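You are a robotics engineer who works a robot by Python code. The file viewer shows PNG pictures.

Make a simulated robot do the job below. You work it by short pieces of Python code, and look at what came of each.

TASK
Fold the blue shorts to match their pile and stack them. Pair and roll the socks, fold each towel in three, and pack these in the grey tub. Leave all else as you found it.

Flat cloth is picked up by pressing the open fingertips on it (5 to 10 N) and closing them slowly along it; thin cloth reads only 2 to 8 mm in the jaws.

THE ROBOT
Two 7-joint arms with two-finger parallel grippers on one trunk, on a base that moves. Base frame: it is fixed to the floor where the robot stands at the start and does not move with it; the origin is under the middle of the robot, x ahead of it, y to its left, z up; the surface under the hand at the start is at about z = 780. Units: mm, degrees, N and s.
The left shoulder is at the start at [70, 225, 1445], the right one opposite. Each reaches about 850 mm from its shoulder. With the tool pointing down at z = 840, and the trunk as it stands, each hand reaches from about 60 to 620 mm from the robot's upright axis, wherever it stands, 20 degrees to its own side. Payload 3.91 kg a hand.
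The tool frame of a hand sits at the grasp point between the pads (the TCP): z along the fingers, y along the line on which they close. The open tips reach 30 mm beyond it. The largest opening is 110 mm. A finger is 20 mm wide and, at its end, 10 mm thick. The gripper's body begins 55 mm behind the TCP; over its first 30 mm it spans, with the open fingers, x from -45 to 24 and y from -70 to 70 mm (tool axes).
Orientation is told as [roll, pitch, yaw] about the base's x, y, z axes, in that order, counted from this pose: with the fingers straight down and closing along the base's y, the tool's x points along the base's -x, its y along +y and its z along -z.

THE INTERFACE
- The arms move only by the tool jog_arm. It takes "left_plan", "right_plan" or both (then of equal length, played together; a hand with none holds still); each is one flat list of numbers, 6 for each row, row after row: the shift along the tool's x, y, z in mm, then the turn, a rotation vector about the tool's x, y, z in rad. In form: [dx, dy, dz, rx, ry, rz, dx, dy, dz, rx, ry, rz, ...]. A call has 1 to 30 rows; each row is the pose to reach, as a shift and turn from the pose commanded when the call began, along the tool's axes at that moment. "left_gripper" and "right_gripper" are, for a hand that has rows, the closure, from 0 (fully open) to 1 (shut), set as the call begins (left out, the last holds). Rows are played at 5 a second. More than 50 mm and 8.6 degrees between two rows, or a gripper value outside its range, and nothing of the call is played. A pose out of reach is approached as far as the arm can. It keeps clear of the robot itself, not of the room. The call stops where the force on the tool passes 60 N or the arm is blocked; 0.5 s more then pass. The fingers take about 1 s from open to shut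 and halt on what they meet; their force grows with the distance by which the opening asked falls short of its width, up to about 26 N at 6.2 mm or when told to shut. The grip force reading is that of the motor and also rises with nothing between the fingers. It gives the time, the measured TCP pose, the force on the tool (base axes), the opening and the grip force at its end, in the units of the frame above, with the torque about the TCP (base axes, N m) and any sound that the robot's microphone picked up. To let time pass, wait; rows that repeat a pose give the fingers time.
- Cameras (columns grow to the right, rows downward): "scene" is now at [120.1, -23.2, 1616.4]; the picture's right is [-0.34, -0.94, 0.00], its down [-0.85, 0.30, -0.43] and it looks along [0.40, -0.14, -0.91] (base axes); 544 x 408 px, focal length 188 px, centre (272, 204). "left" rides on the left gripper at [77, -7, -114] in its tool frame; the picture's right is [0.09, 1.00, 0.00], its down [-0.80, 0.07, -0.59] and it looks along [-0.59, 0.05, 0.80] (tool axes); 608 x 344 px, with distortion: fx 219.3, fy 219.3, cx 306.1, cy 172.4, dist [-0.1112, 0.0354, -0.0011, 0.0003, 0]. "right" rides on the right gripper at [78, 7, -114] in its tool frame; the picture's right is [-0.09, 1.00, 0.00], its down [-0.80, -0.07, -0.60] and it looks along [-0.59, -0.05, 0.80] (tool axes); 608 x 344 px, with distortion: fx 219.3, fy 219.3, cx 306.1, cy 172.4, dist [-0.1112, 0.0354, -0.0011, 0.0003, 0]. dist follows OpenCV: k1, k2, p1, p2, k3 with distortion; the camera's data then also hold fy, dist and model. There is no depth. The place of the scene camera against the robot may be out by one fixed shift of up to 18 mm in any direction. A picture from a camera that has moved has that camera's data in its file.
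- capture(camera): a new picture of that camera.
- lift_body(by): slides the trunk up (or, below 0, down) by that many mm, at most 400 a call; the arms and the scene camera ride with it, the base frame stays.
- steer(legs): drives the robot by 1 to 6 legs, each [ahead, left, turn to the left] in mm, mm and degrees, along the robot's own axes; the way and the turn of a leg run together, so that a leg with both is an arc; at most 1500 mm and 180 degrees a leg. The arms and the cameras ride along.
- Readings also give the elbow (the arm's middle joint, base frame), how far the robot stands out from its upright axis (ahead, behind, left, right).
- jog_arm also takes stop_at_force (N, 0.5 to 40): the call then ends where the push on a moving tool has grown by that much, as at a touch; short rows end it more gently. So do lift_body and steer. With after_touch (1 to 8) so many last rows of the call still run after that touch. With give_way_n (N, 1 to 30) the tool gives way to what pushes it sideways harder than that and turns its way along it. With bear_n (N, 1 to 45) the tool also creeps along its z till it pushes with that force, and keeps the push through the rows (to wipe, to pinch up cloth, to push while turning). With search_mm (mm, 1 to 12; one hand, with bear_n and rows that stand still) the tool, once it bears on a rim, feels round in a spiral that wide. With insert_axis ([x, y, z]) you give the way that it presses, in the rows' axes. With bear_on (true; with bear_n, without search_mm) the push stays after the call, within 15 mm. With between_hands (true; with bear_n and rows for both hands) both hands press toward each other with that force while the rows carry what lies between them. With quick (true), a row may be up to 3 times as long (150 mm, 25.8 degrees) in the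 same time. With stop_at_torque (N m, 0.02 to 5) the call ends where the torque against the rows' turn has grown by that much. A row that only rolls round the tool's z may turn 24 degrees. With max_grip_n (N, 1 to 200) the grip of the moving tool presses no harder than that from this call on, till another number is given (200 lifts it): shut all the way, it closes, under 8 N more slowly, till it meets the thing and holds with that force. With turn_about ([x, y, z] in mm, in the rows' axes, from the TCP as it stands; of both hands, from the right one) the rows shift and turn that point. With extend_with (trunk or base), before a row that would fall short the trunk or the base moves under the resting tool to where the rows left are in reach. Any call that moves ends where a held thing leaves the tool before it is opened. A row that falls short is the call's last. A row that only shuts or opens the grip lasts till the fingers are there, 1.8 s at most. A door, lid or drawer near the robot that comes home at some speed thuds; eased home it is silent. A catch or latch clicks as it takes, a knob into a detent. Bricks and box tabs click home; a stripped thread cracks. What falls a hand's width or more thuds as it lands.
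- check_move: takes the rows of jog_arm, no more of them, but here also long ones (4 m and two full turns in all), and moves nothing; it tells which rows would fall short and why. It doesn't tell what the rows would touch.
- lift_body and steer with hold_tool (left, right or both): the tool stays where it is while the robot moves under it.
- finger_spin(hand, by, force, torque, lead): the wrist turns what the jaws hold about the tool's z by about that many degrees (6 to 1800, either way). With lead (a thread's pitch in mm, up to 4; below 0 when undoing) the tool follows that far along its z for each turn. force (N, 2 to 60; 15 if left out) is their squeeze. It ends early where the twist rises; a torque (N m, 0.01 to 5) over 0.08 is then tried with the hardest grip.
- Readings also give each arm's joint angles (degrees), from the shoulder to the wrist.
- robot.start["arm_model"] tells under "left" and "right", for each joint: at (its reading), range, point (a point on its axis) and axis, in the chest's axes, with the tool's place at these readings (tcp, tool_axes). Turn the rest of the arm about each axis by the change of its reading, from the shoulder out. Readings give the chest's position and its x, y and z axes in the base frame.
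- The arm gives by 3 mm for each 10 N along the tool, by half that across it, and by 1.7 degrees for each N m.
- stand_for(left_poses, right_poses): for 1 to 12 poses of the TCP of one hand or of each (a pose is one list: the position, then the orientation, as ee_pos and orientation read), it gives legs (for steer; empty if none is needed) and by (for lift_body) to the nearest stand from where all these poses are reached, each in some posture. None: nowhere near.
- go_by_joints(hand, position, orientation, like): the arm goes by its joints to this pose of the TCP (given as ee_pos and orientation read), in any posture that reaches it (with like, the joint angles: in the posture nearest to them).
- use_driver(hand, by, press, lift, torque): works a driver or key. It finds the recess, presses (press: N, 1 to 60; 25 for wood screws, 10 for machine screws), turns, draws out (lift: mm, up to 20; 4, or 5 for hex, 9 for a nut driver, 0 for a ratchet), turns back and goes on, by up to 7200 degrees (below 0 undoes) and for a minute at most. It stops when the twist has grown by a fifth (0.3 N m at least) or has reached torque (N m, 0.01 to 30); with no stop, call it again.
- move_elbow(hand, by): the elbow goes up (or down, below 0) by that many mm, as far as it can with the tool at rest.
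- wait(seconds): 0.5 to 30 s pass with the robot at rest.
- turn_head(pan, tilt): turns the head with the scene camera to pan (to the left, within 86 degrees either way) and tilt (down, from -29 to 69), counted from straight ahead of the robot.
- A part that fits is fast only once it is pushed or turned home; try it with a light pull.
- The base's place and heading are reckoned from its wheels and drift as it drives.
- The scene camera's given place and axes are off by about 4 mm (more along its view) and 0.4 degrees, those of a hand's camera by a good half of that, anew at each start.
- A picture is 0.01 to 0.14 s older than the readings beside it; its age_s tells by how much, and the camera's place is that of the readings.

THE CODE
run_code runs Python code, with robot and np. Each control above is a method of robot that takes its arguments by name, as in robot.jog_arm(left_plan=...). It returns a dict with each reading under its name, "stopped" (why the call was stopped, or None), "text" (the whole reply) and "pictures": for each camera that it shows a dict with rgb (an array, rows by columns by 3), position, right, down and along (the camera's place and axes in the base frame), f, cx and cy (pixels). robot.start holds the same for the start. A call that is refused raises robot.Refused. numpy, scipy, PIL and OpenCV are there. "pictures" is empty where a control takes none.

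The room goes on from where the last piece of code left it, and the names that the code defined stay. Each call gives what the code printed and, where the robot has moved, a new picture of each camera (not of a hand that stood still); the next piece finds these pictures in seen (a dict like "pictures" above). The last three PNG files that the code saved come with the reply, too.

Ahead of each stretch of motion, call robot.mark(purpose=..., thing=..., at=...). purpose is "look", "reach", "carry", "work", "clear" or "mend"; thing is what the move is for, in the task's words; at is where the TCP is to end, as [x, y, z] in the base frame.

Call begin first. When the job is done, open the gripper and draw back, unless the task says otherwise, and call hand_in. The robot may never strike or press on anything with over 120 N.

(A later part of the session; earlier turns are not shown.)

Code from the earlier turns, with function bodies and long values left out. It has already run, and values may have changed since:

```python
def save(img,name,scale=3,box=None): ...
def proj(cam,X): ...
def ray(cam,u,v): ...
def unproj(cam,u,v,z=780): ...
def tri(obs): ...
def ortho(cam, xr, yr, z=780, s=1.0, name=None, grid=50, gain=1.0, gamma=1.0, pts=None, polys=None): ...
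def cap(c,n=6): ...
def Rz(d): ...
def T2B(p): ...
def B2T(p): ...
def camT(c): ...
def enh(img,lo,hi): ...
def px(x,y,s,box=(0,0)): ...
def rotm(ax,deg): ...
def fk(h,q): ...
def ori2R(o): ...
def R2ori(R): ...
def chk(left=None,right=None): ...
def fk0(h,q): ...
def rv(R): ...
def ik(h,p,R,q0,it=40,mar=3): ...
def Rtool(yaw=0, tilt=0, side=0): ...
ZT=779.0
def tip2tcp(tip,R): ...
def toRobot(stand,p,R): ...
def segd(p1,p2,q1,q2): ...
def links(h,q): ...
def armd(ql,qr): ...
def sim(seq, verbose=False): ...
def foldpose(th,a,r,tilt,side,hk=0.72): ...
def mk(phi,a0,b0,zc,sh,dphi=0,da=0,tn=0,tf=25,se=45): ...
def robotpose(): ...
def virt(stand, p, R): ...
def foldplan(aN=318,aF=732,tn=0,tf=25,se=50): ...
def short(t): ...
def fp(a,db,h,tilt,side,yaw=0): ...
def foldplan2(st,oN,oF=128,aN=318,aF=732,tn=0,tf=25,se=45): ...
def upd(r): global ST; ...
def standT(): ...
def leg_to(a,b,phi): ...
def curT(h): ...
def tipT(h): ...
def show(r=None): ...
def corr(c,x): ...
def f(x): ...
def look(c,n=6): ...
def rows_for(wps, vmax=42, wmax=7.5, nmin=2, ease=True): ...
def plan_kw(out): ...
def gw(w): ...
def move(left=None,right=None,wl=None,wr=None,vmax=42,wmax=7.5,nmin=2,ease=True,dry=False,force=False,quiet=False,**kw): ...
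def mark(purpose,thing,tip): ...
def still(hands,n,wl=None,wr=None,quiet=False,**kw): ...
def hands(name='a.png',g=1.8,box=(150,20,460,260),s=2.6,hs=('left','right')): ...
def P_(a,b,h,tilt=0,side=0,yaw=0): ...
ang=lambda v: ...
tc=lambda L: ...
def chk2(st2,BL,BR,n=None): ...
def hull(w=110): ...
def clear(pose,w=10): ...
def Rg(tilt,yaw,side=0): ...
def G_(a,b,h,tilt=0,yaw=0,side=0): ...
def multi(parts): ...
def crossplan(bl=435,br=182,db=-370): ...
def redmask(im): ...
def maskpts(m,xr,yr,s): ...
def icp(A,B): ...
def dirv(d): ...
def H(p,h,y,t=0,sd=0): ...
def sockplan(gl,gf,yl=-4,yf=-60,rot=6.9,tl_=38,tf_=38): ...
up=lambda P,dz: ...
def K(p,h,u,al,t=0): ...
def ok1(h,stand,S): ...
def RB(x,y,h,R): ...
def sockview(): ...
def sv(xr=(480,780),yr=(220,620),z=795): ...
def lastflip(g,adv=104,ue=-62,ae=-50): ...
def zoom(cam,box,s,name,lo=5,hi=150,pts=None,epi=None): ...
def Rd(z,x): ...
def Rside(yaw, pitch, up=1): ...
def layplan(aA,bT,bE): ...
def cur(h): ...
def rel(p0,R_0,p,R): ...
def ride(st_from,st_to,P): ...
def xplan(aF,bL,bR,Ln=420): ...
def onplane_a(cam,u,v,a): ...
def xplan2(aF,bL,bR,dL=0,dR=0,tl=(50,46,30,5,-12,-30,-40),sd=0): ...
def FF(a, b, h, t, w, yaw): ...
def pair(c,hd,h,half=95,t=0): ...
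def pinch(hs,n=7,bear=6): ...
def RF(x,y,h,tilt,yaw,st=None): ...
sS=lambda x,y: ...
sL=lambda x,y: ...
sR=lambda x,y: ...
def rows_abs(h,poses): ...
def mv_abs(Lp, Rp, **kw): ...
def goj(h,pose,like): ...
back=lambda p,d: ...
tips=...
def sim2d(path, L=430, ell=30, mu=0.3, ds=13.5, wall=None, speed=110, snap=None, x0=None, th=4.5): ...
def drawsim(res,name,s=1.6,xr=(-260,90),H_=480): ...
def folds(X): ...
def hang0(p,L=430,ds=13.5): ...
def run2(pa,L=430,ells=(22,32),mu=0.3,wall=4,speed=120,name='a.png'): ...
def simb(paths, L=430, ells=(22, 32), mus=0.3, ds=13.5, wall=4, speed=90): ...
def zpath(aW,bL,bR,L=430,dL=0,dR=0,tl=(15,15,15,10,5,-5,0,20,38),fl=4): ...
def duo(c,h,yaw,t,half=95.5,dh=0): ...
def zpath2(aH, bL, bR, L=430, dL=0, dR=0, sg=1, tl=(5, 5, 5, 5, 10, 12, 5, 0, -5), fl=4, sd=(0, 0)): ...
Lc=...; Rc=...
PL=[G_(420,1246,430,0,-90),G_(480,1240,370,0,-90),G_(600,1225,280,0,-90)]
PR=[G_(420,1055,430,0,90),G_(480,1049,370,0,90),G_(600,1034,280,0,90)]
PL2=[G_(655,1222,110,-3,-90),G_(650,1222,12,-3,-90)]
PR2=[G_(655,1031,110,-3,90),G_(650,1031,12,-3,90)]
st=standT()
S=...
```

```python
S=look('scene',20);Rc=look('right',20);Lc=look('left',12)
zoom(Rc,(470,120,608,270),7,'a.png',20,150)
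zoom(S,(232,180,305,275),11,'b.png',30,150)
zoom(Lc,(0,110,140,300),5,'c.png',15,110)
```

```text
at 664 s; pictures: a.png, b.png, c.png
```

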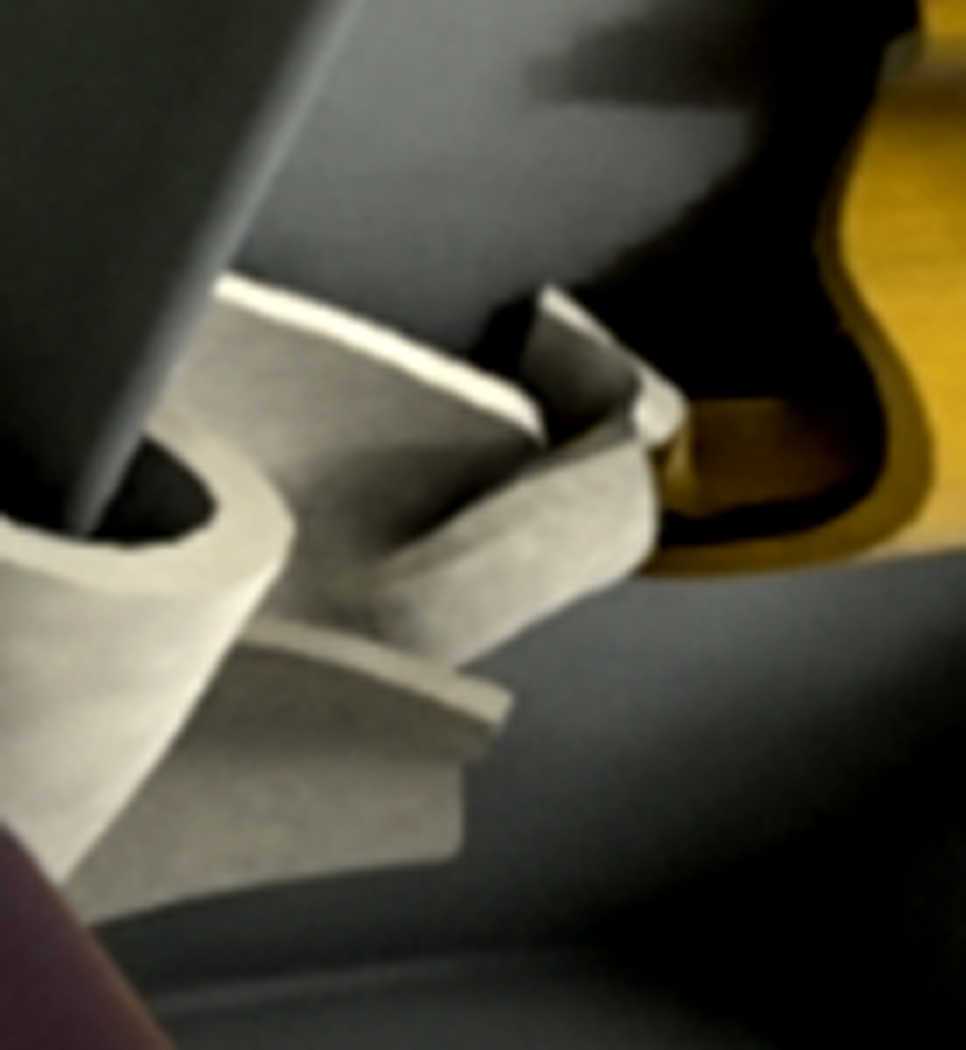

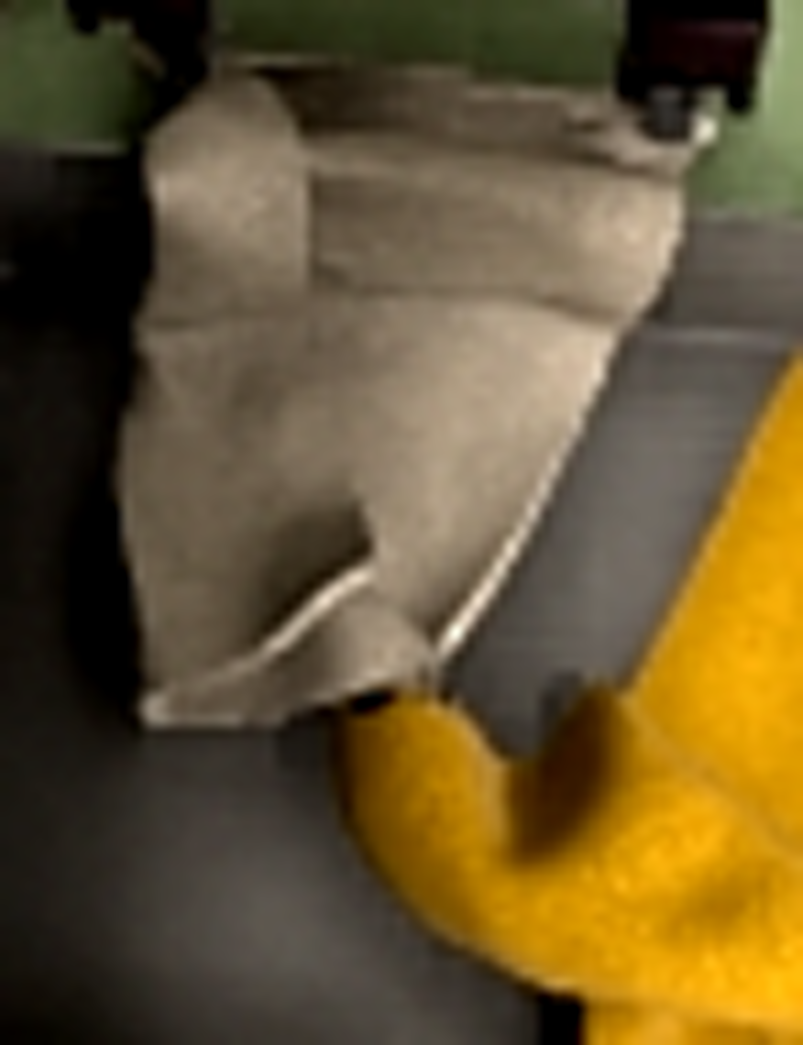

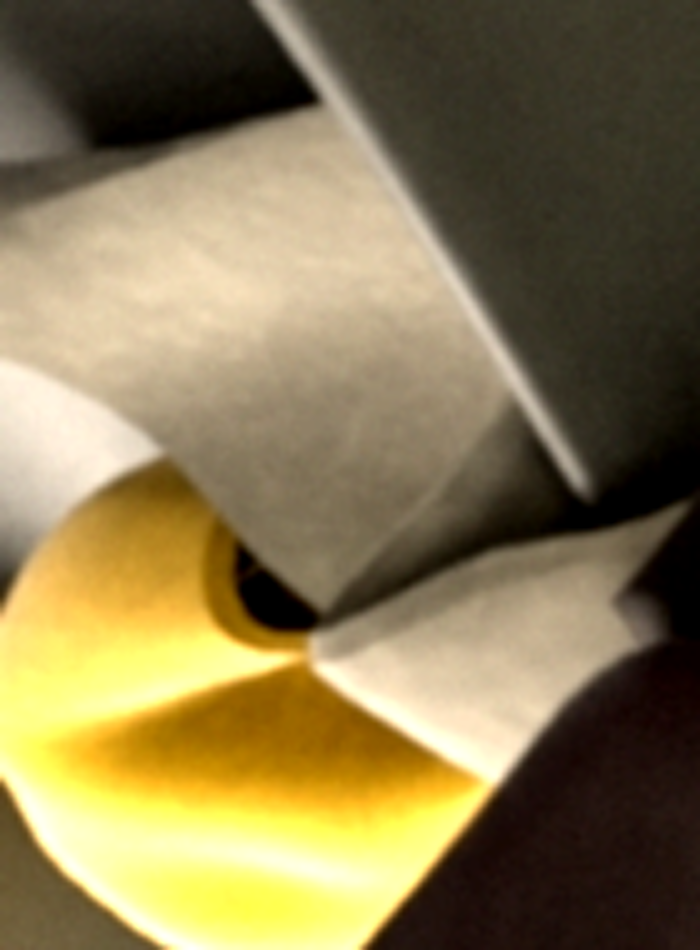

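```python
p0=tipT('right')
mark('clear','white towel',[640,1025,ZT+150])
still(['right'],2,wr=26,quiet=True)
PR=[G_(p0[0]+14,p0[1],16,-3,90),G_(660,1028,70,-3,90),G_(630,1025,160,0,90),G_(480,1040,150,0,90),G_(430,1065,85,0,90)]
if move(right=PR,dry=True):
    mark('mend','white towel',PR[-1][0])
    move(right=PR,vmax=36)
    S=look('scene',6);Rc=look('right',10)
    zoom(Rc,(150,0,460,205),4,'a.png',15,170)
    ortho(S,(250,800),(760,1340),783,1.8,'b.png',50,1.6)
```

```text
rows 11 every row is in reach
t 668.5 stand [  83.5 1048.6    7.4 1313.3]
 left tip [ 653.5 1222.2  792.6] ori [ -2.9   0.2 -89.8] F [-0.5 -2.8  5.6] w 4.4 gf 25.5 q [  75   -5 -131   28  -58   26   38]
 right tip [ 429.1 1064.6  863.6] ori [-0.1 -0.2 90.1] F [1.  0.4 0.3] w 26.4 gf 0.1 q [  84   16 -115  106  -66  -13   96]
 right joints allow a turn about the tool's z of: [80.0, -290.0] | stops so far: 1
at 669 s; pictures: scene, right, a.png, b.png
```

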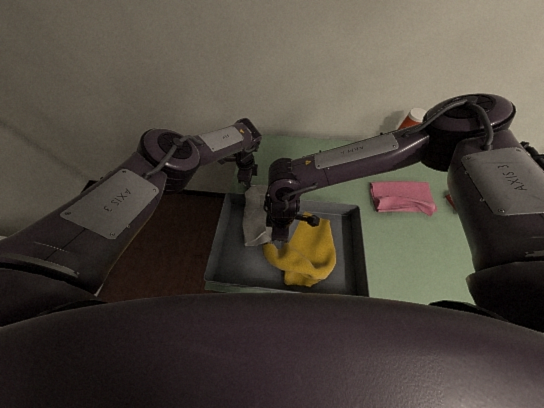

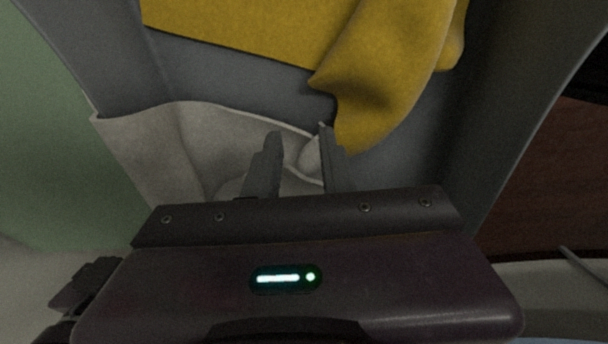

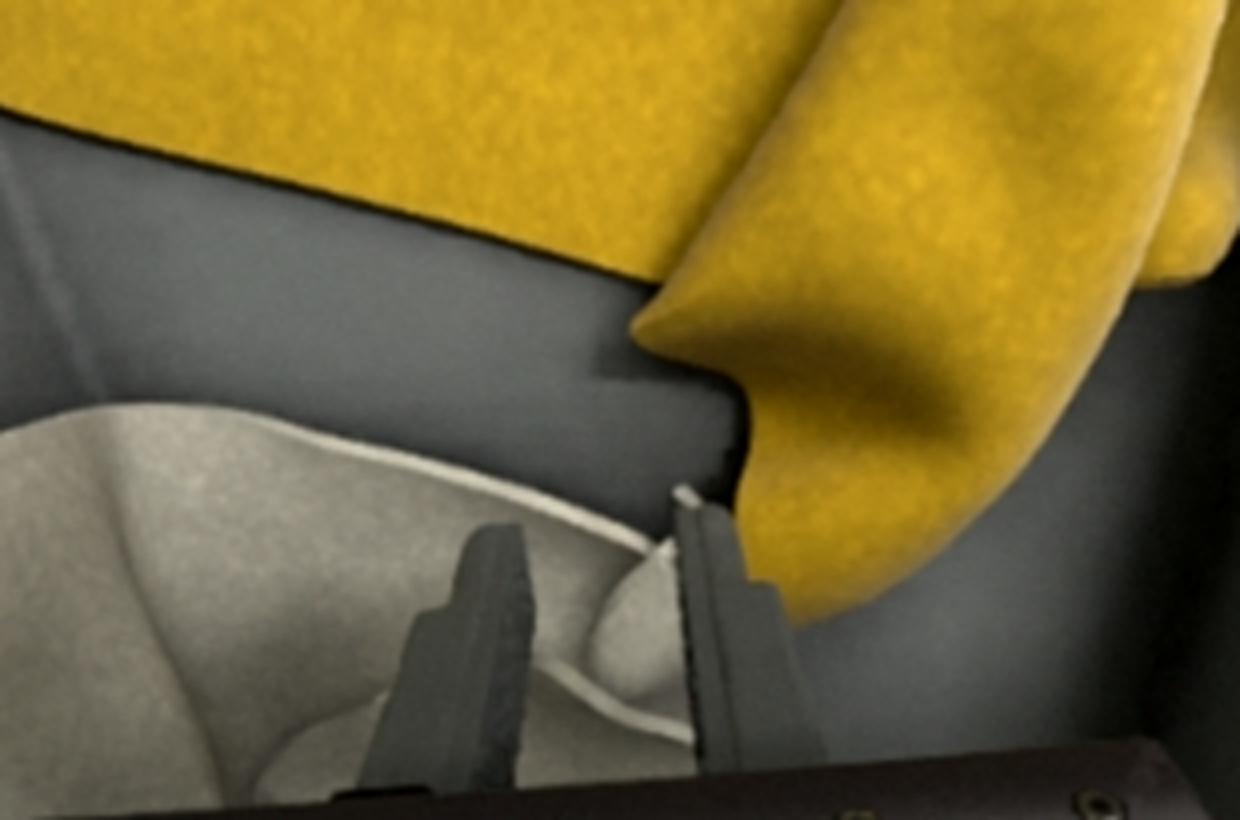

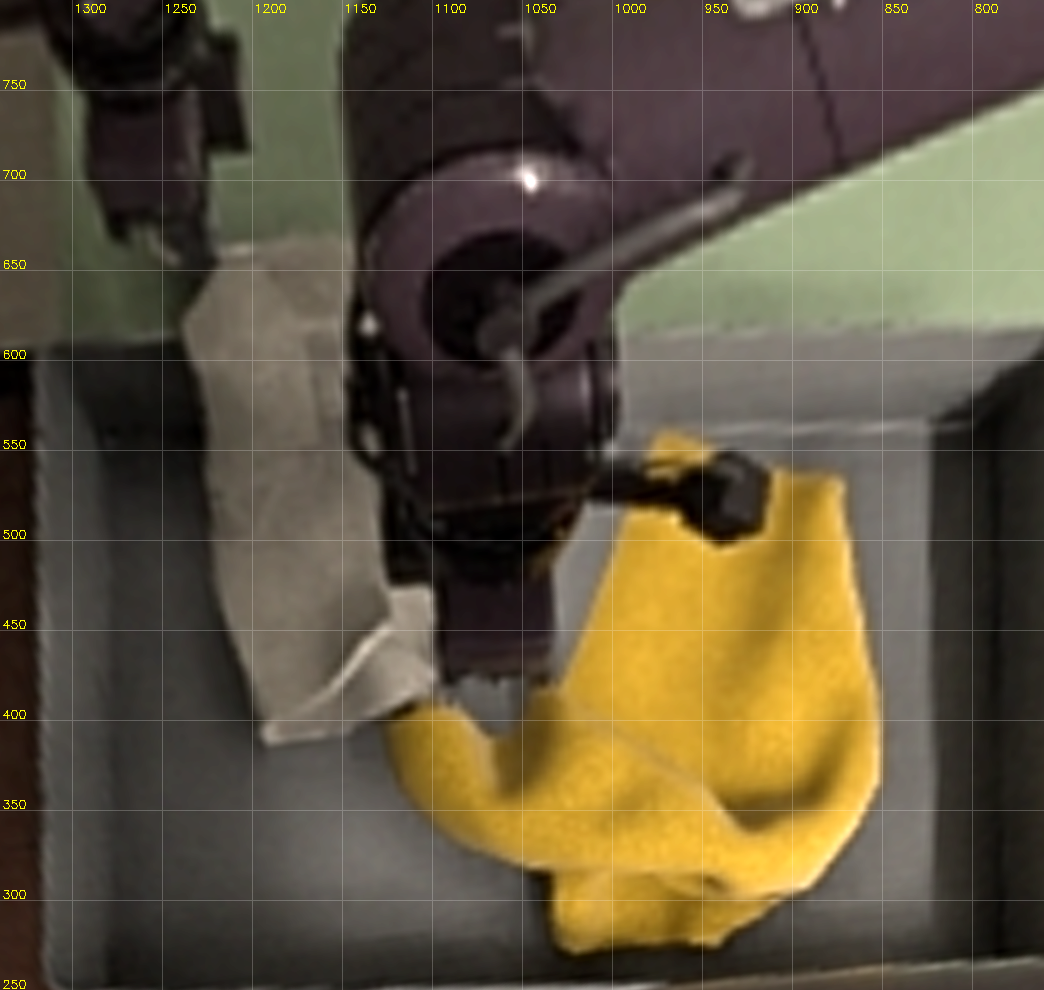

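```python
print(tri([(S,265.5,231.8),(Rc,280,163.7)]),np.round(unproj(Rc,320.7,122,810)),np.round(unproj(Rc,345,135,815)))
mark('mend','white towel',[378,1042,ZT+12])
move(right=[G_(392,1095,70,0,90),G_(386,1102,52,0,90)],wr=6,vmax=25,quiet=True)
move(right=[G_(386,1102,10,0,90)],vmax=15,stop_at_force=6)
p0=tipT('right')
move(right=[([376,1040,p0[2]],Rg(0,90))],vmax=10,bear_n=3)
Rc=look('right',6);S=look('scene',6)
zoom(Rc,(150,0,460,205),4,'a.png',15,170)
ortho(S,(250,800),(760,1340),783,1.8,'b.png',50,1.6)
```

```text
(array([ 453.0518403 , 1122.14141812,  800.15934062]), [array([-0.2, -2.1]), array([ 6.3, -3.2])]) [ 412. 1074.  810.] [ 388. 1088.  815.]
t 672.2 stand [  83.5 1048.6    7.5 1313.6] STOPPED: stopped in row 4 (right hand): the force on the tool changed by as much as was asked; the commanded pose now lies on the row's line, as far along as the tool got
 left tip [ 653.8 1223.1  793.6] ori [ -3.    0.3 -89.8] F [ 0.5 -2.1  1.1] w 4.4 gf 26.3 q [  75   -5 -131   28  -58   26   38]
 right tip [ 386.1 1101.7  794.5] ori [ 0.   0.3 90.1] F [ 2.  -0.4  1.9] w 5.7 gf 0.1 q [  74    5 -119   96  -62  -19   98]
 right joints allow a turn about the tool's z of: [90.0, -290.0] | stops so far: 1 | stopped in row 4 (right hand): the force on the tool changed by as much as was asked; the commanded pose now lies on the row's line, as far along as the tool got
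t 674.3 stand [  83.5 1048.6    7.5 1313.7]
 left tip [ 653.8 1222.8  793.6] ori [ -3.    0.4 -89.9] F [ 0.8 -0.6  0.6] w 4.4 gf 25.9 q [  75   -5 -131   28  -58   26   38]
 right tip [ 375.5 1041.4  794. ] ori [-0.1 -0.1 89.5] F [2.1 3.5 4.6] w 5.7 gf 0.0 q [  75   16 -122  107  -58  -24   96]
 right joints allow a turn about the tool's z of: [90.0, -280.0] | stops so far: 1
at 674 s; pictures: scene, right, a.png, b.png
```

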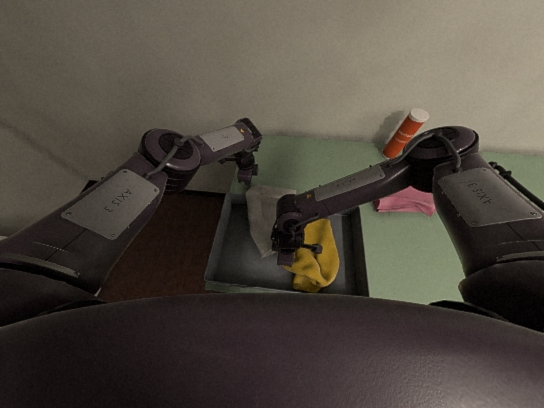

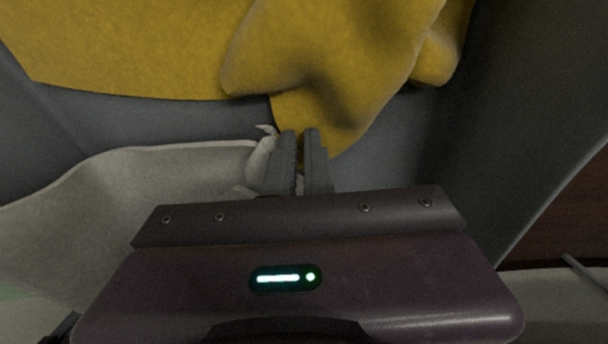

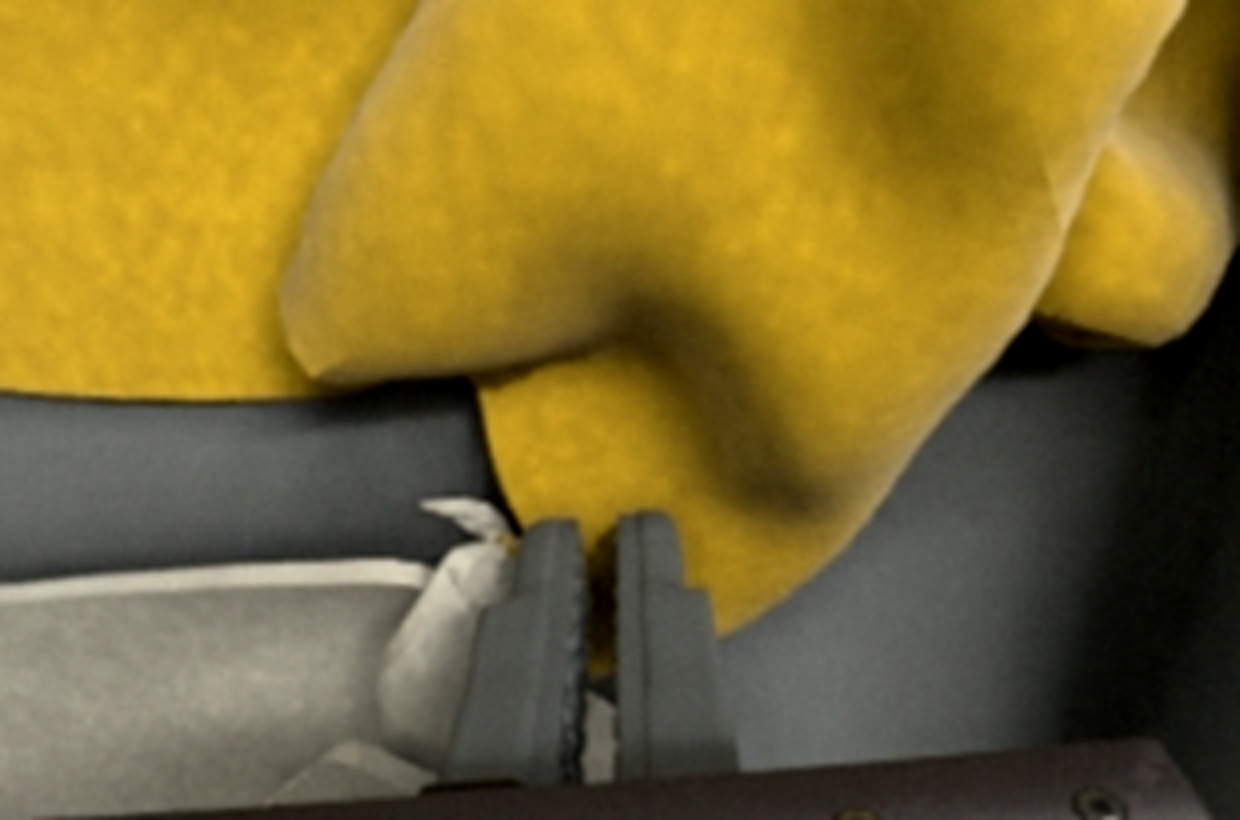

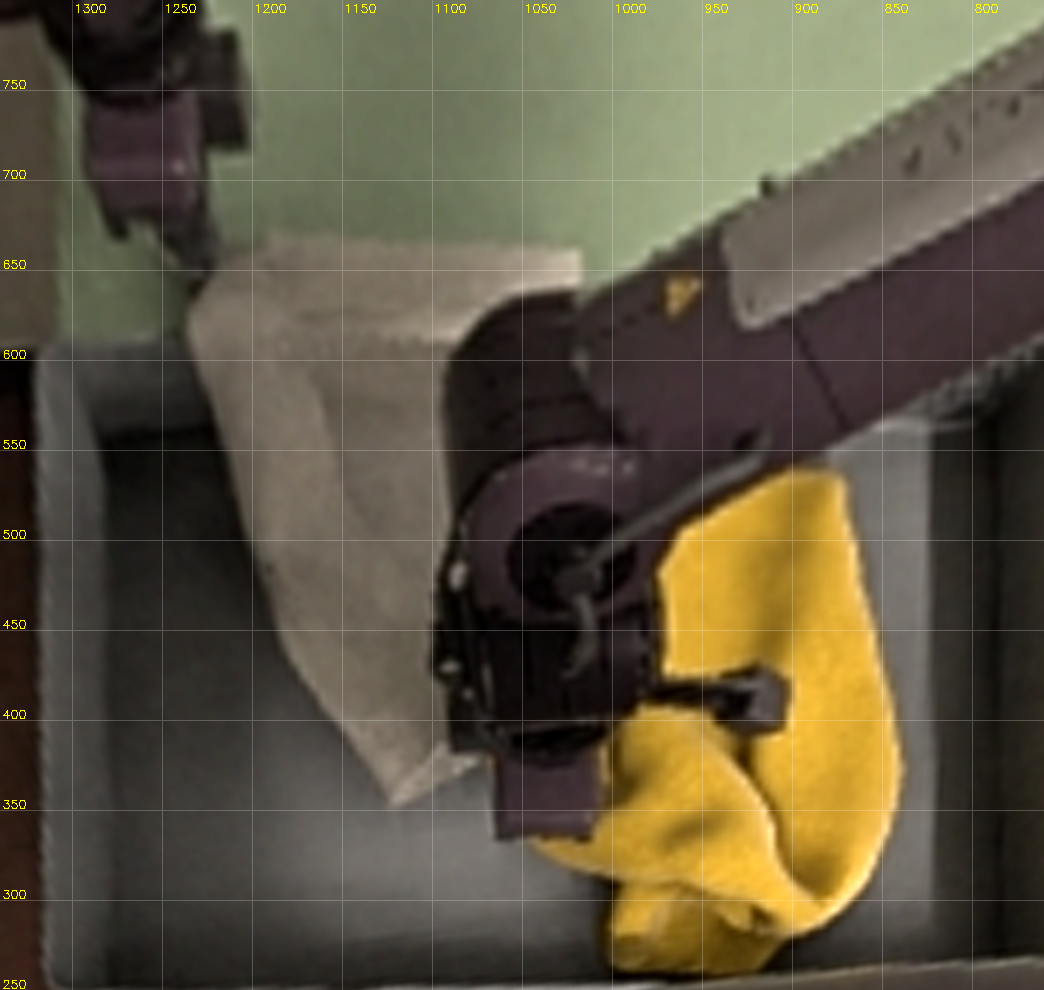

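```python
R1=Rc
print([np.round(unproj(R1,235,185.5,z)).tolist() for z in (800,815,830,845)])
mark('mend','white towel',[410,1085,ZT+95])
move(right=[G_(378,1044,60,0,90),G_(405,1095,95,0,90)],wr=34,vmax=25,quiet=True)
Rc=look('right',10);S=look('scene',6)
zoom(Rc,(180,20,430,205),5,'a.png',15,170,epi=[(R1,235,185.5,range(790,860,10))])
ortho(S,(250,800),(760,1340),783,1.8,'b.png',50,1.6)
```

```text
[[436.0, 1075.0, 800.0], [428.0, 1063.0, 815.0], [421.0, 1051.0, 830.0], [413.0, 1039.0, 845.0]]
at 676 s; pictures: scene, right, a.png, b.png
```

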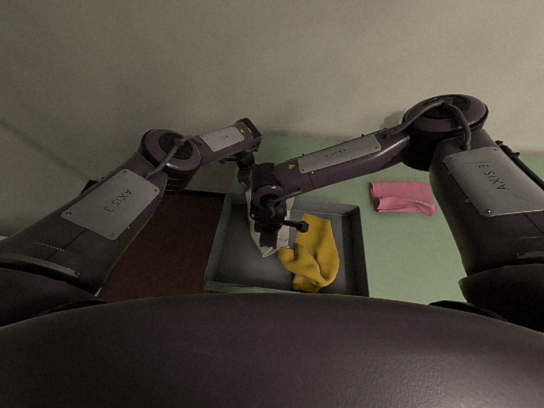

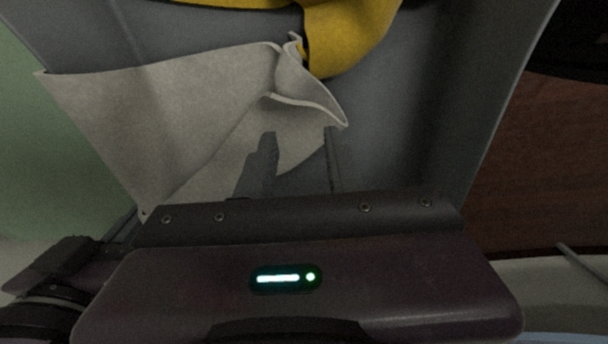

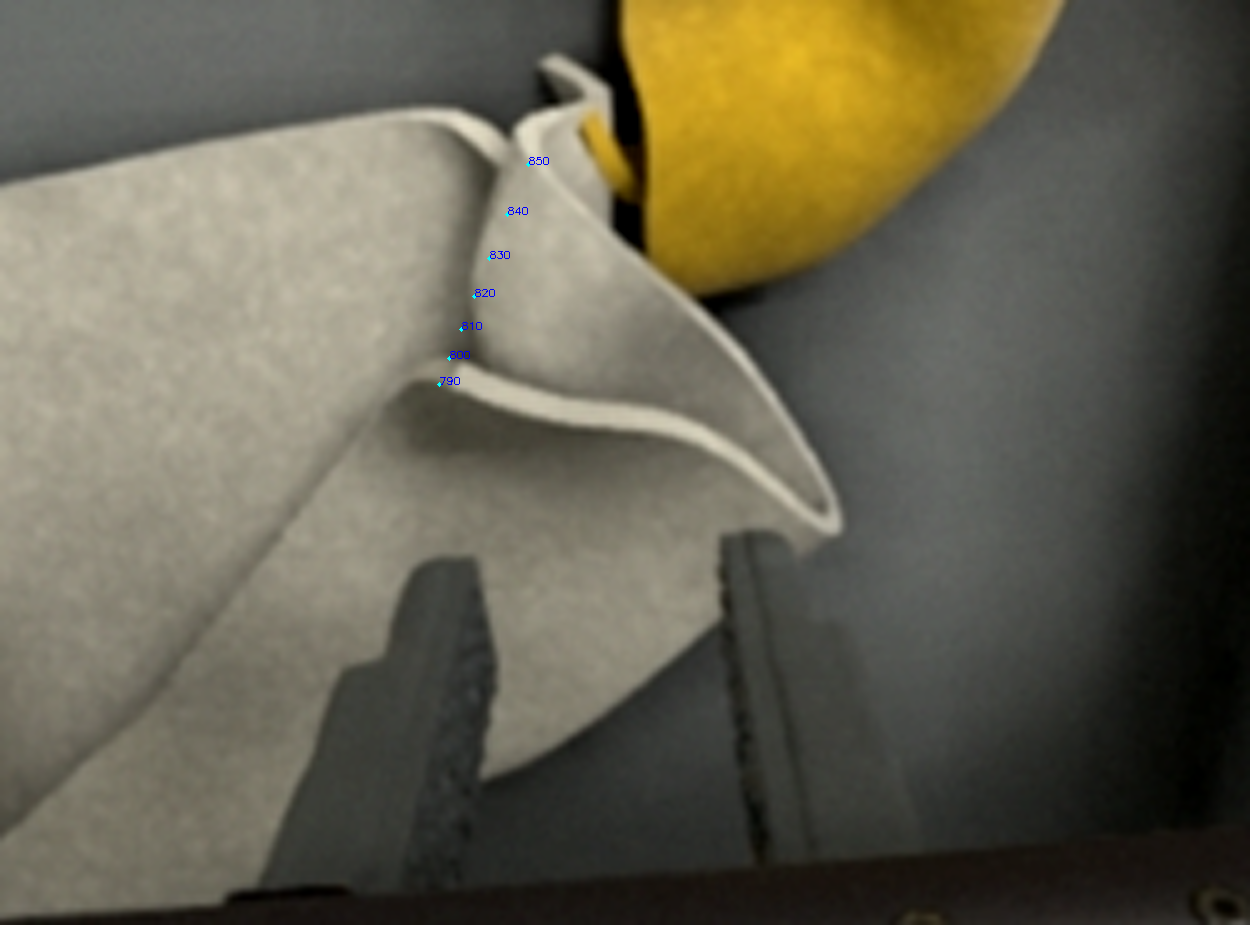

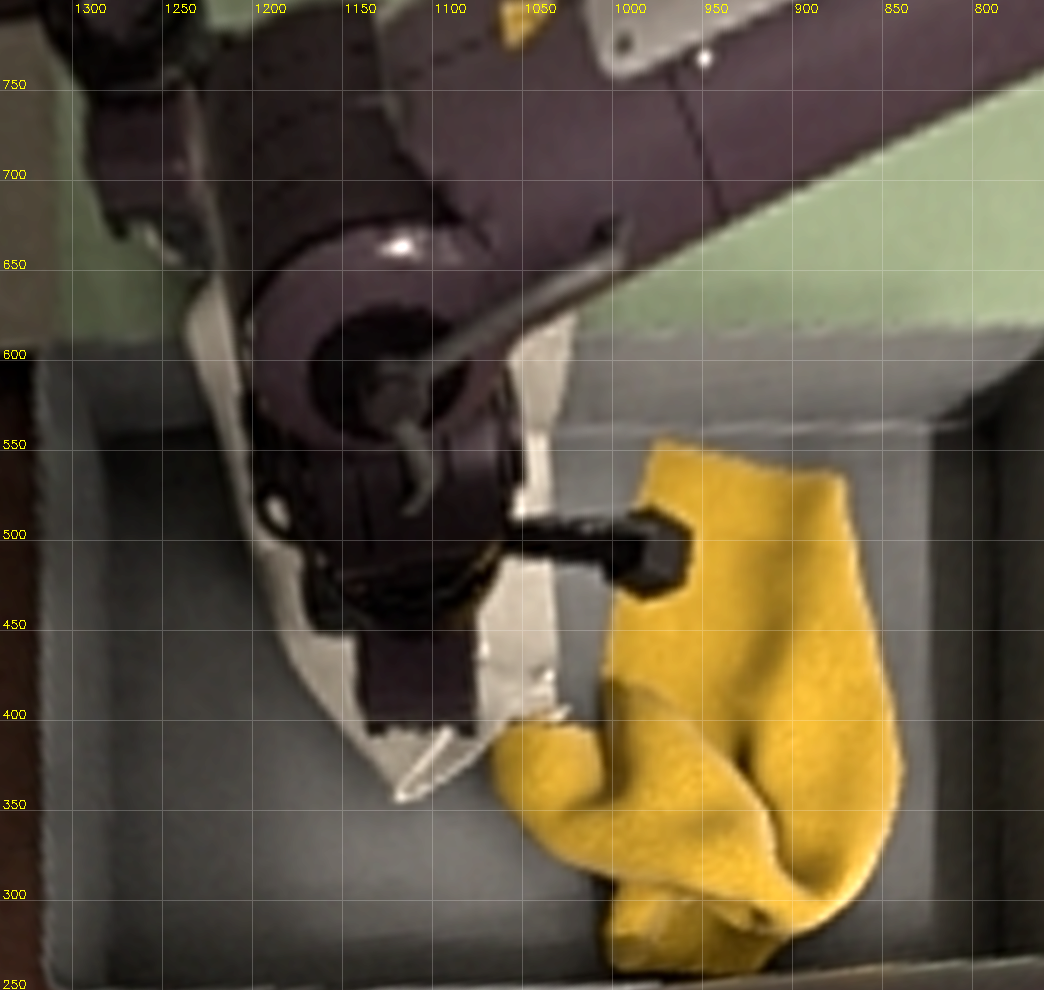

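```python
R2=Rc
f=lambda x,y:(180+x/5-0.5,20+y/5-0.5)
print('W4',tri([(R1,236.5,185.7),(R2,*f(455,365))]))
for nm,(x,y) in dict(e1=(400,385),e2=(290,520),e3=(150,690),e4=(0,835),h1=(600,410),fold=(835,525)).items():
    print(nm,[np.round(unproj(R2,*f(x,y),z)).tolist() for z in (792,800,810)])
zoom(R1,(200,150,280,205),10,'a.png',15,170,epi=[(R2,*f(455,365),range(790,830,10)),(R2,*f(400,385),range(790,830,10))])
```

```text
W4 (array([ 435.19700069, 1076.44840998,  798.1759566 ]), [array([0.1, 0. ]), array([-0.1, -0. ])])
e1 [[448.0, 1081.0, 792.0], [447.0, 1079.0, 800.0], [444.0, 1076.0, 810.0]]
e2 [[479.0, 1108.0, 792.0], [477.0, 1105.0, 800.0], [473.0, 1101.0, 810.0]]
e3 [[527.0, 1149.0, 792.0], [523.0, 1144.0, 800.0], [517.0, 1138.0, 810.0]]
e4 [[588.0, 1191.0, 792.0], [581.0, 1184.0, 800.0], [573.0, 1177.0, 810.0]]
h1 [[407.0, 1091.0, 792.0], [407.0, 1088.0, 800.0], [407.0, 1085.0, 810.0]]
fold [[358.0, 1122.0, 792.0], [359.0, 1118.0, 800.0], [361.0, 1113.0, 810.0]]
at 676 s; pictures: a.png
```

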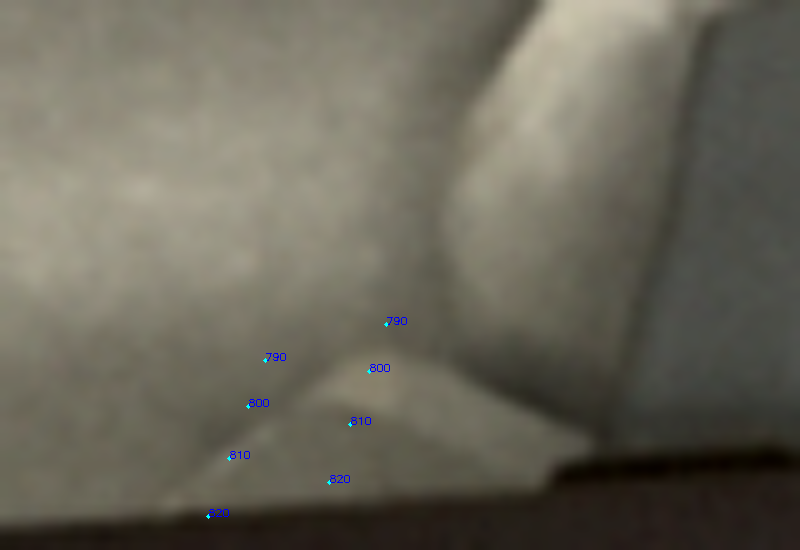

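```python
RW=Rz(-66)@Rg(-2,90)
d=np.array([np.cos(np.radians(114)),np.sin(np.radians(114))])
c=np.array([437,1076])+11.5*d+np.array([2.5,1])
PR=[([*c,ZT+55],RW),([*c,ZT+20],RW)]
if move(right=PR,dry=True):
    mark('reach','white towel',[*c,ZT+14])
    move(right=PR[:1],wr=31,vmax=25,wmax=8.3,quiet=True)
    Rc=look('right',8)
    zoom(Rc,(200,40,420,205),5,'a.png',15,170,pts=tips((np.array([*c,ZT+14]),RW),31))
```

```text
rows 17 every row is in reach
at 678 s; pictures: scene, right, a.png
```

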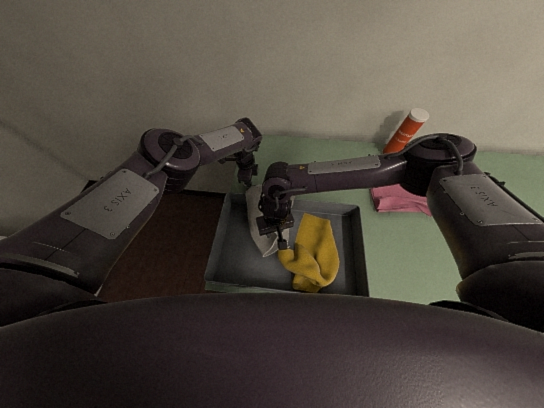

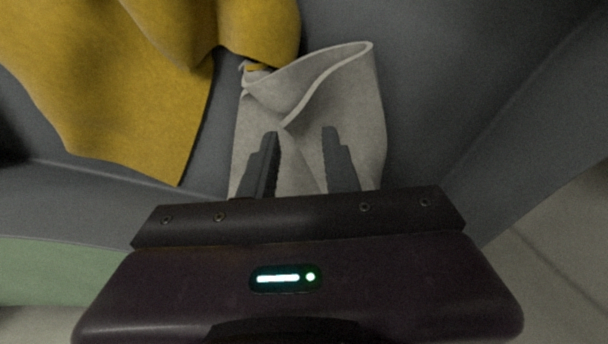

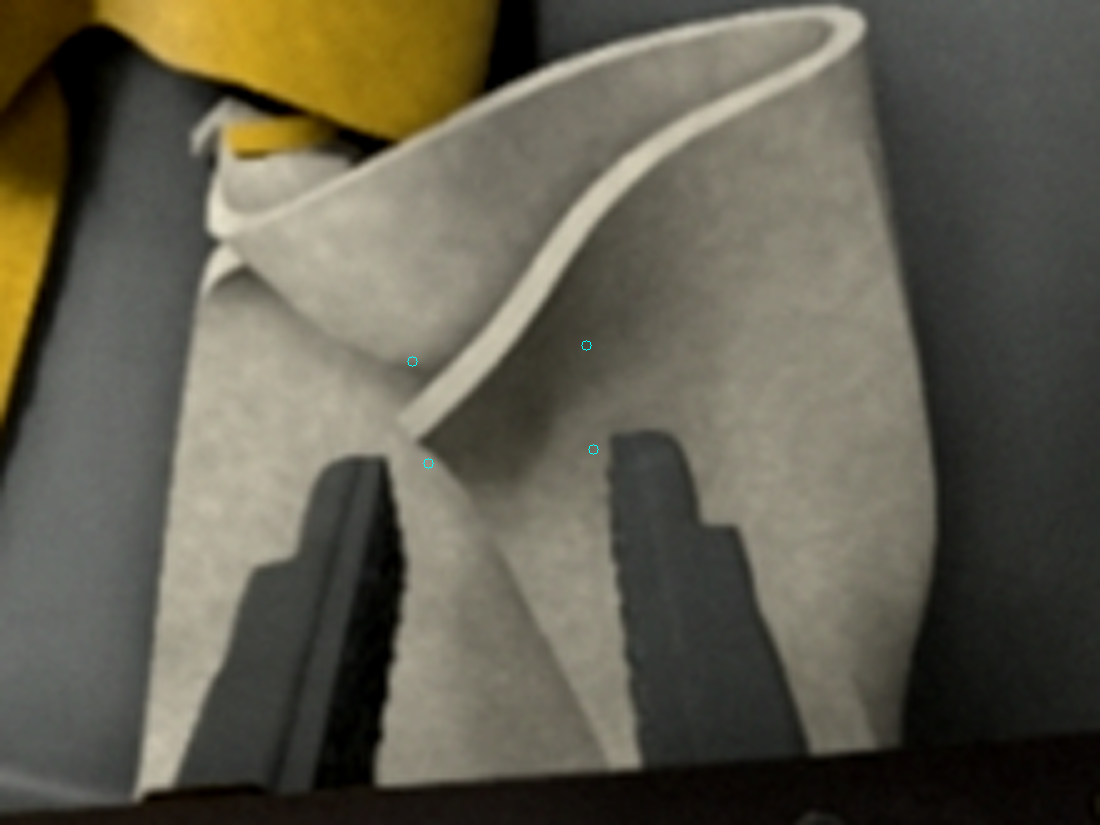

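```python
X,e_=tri([(R1,236.5,185.7),(R2,*f(455,370)),(Rc,281.3,124.5)]);print(X,e_)
X2,e_=tri([(R2,*f(455,370)),(Rc,281.3,124.5)]);print(X2,e_)
q=tipT('right');print(q,(X[:2]-c)@d,(X[:2]-c)@np.array([d[1],-d[0]]))
```

```text
[ 434.61921726 1072.70371925  805.71922362] [array([-2.7,  2.4]), array([-1.2, -2.7]), array([ 2.9, -3.1])]
[ 430.51896858 1070.23047396  823.77425361] [array([ 0.2, -0.3]), array([0.2, 0.3])]
[ 434.46653635 1087.56930007  833.21521422] -13.43965458056002 -6.2062717122261315
at 678 s; pictures: none, as the robot has not moved
```

```python
c=np.array([433,1080.])
move(right=[([*c,ZT+52],RW),([*c,ZT+22],RW)],wr=36,vmax=14,quiet=True)
still(['right'],6,wr=0,max_grip_n=200)
Rc=look('right',6)
zoom(Rc,(200,20,420,205),5,'a.png',15,170)
PL=[G_(650,1228,90,0,-90),G_(670,1250,150,5,-90),G_(690,1255,130,5,-90)]
PR=[([410,1120,ZT+110],RW),([360,1200,ZT+135],RW),([355,1255,ZT+90],RW)]
print(move(left=PL,right=PR,dry=True))
```

```text
t 681.6 stand [  83.5 1048.6    7.5 1313.4]
 left tip [ 654.  1222.4  793.6] ori [ -3.    0.3 -89.9] F [0.  0.  1.4] w 4.4 gf 26.0 q [  75   -5 -131   28  -58   26   38]
 right tip [ 432.7 1080.2  801.4] ori [ 2.2 -0.2 24. ] F [ 2.2 -0.8  4.2] w 5.3 gf 26.1 q [  70   16 -109   95  -64  -21  150]
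 right joints allow a turn about the tool's z of: [30.0, -340.0] | stops so far: 1
rows 8 every row is in reach
True
at 682 s; pictures: scene, right, a.png
```

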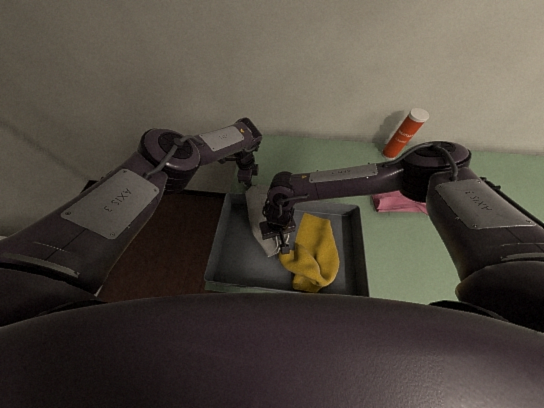

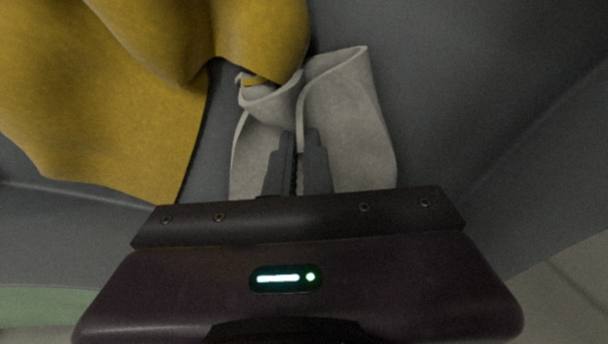

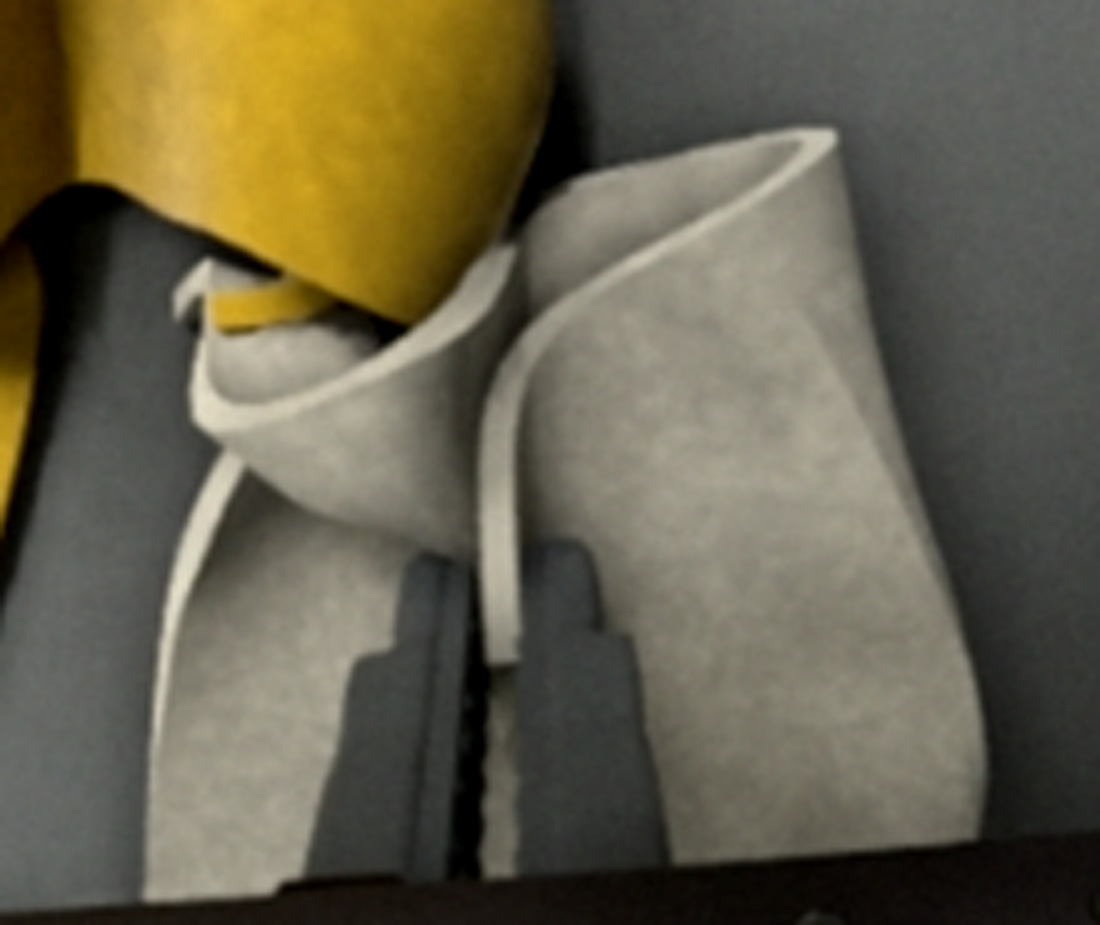

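```python
PL=[G_(655,1226,50,-3,-90),G_(662,1240,90,-3,-90),G_(660,1246,55,-3,-90),G_(656,1246,16,-3,-90)]
PR=[([410,1108,ZT+85],RW),([375,1175,ZT+105],RW),([372,1225,ZT+62],RW),([385,1238,ZT+24],RW)]
if move(left=PL,right=PR,dry=True):
    mark('mend','white towel',PR[-1][0])
    move(left=PL,right=PR,vmax=20)
    Rc=look('right',6);S=look('scene',6);Lc=look('left',6)
    zoom(Rc,(0,20,460,260),2.6,'a.png',15,150)
    ortho(S,(250,800),(760,1340),783,1.8,'b.png',50,1.6)
    zoom(Lc,(0,20,400,260),2.6,'c.png',10,110)
```

```text
rows 8 every row is in reach
t 685.0 stand [  83.5 1048.6    7.5 1313.7]
 left tip [ 655.6 1246.4  794.2] ori [ -2.9  -0.2 -90. ] F [ 1.2 -1.6  2.5] w 4.4 gf 26.0 q [  75   -2 -129   28  -58   26   35]
 right tip [ 384.8 1238.6  804.1] ori [ 2.  -0.1 24.2] F [0.1 0.1 3.8] w 5.1 gf 26.1 q [  67  -15 -109   69  -68  -16  157]
 left joints allow a turn about the tool's z of: [220.0, -50.0] | right joints allow a turn about the tool's z of: [30.0, -70.0] | stops so far: 1
at 685 s; pictures: scene, right, left, a.png, b.png, c.png
```

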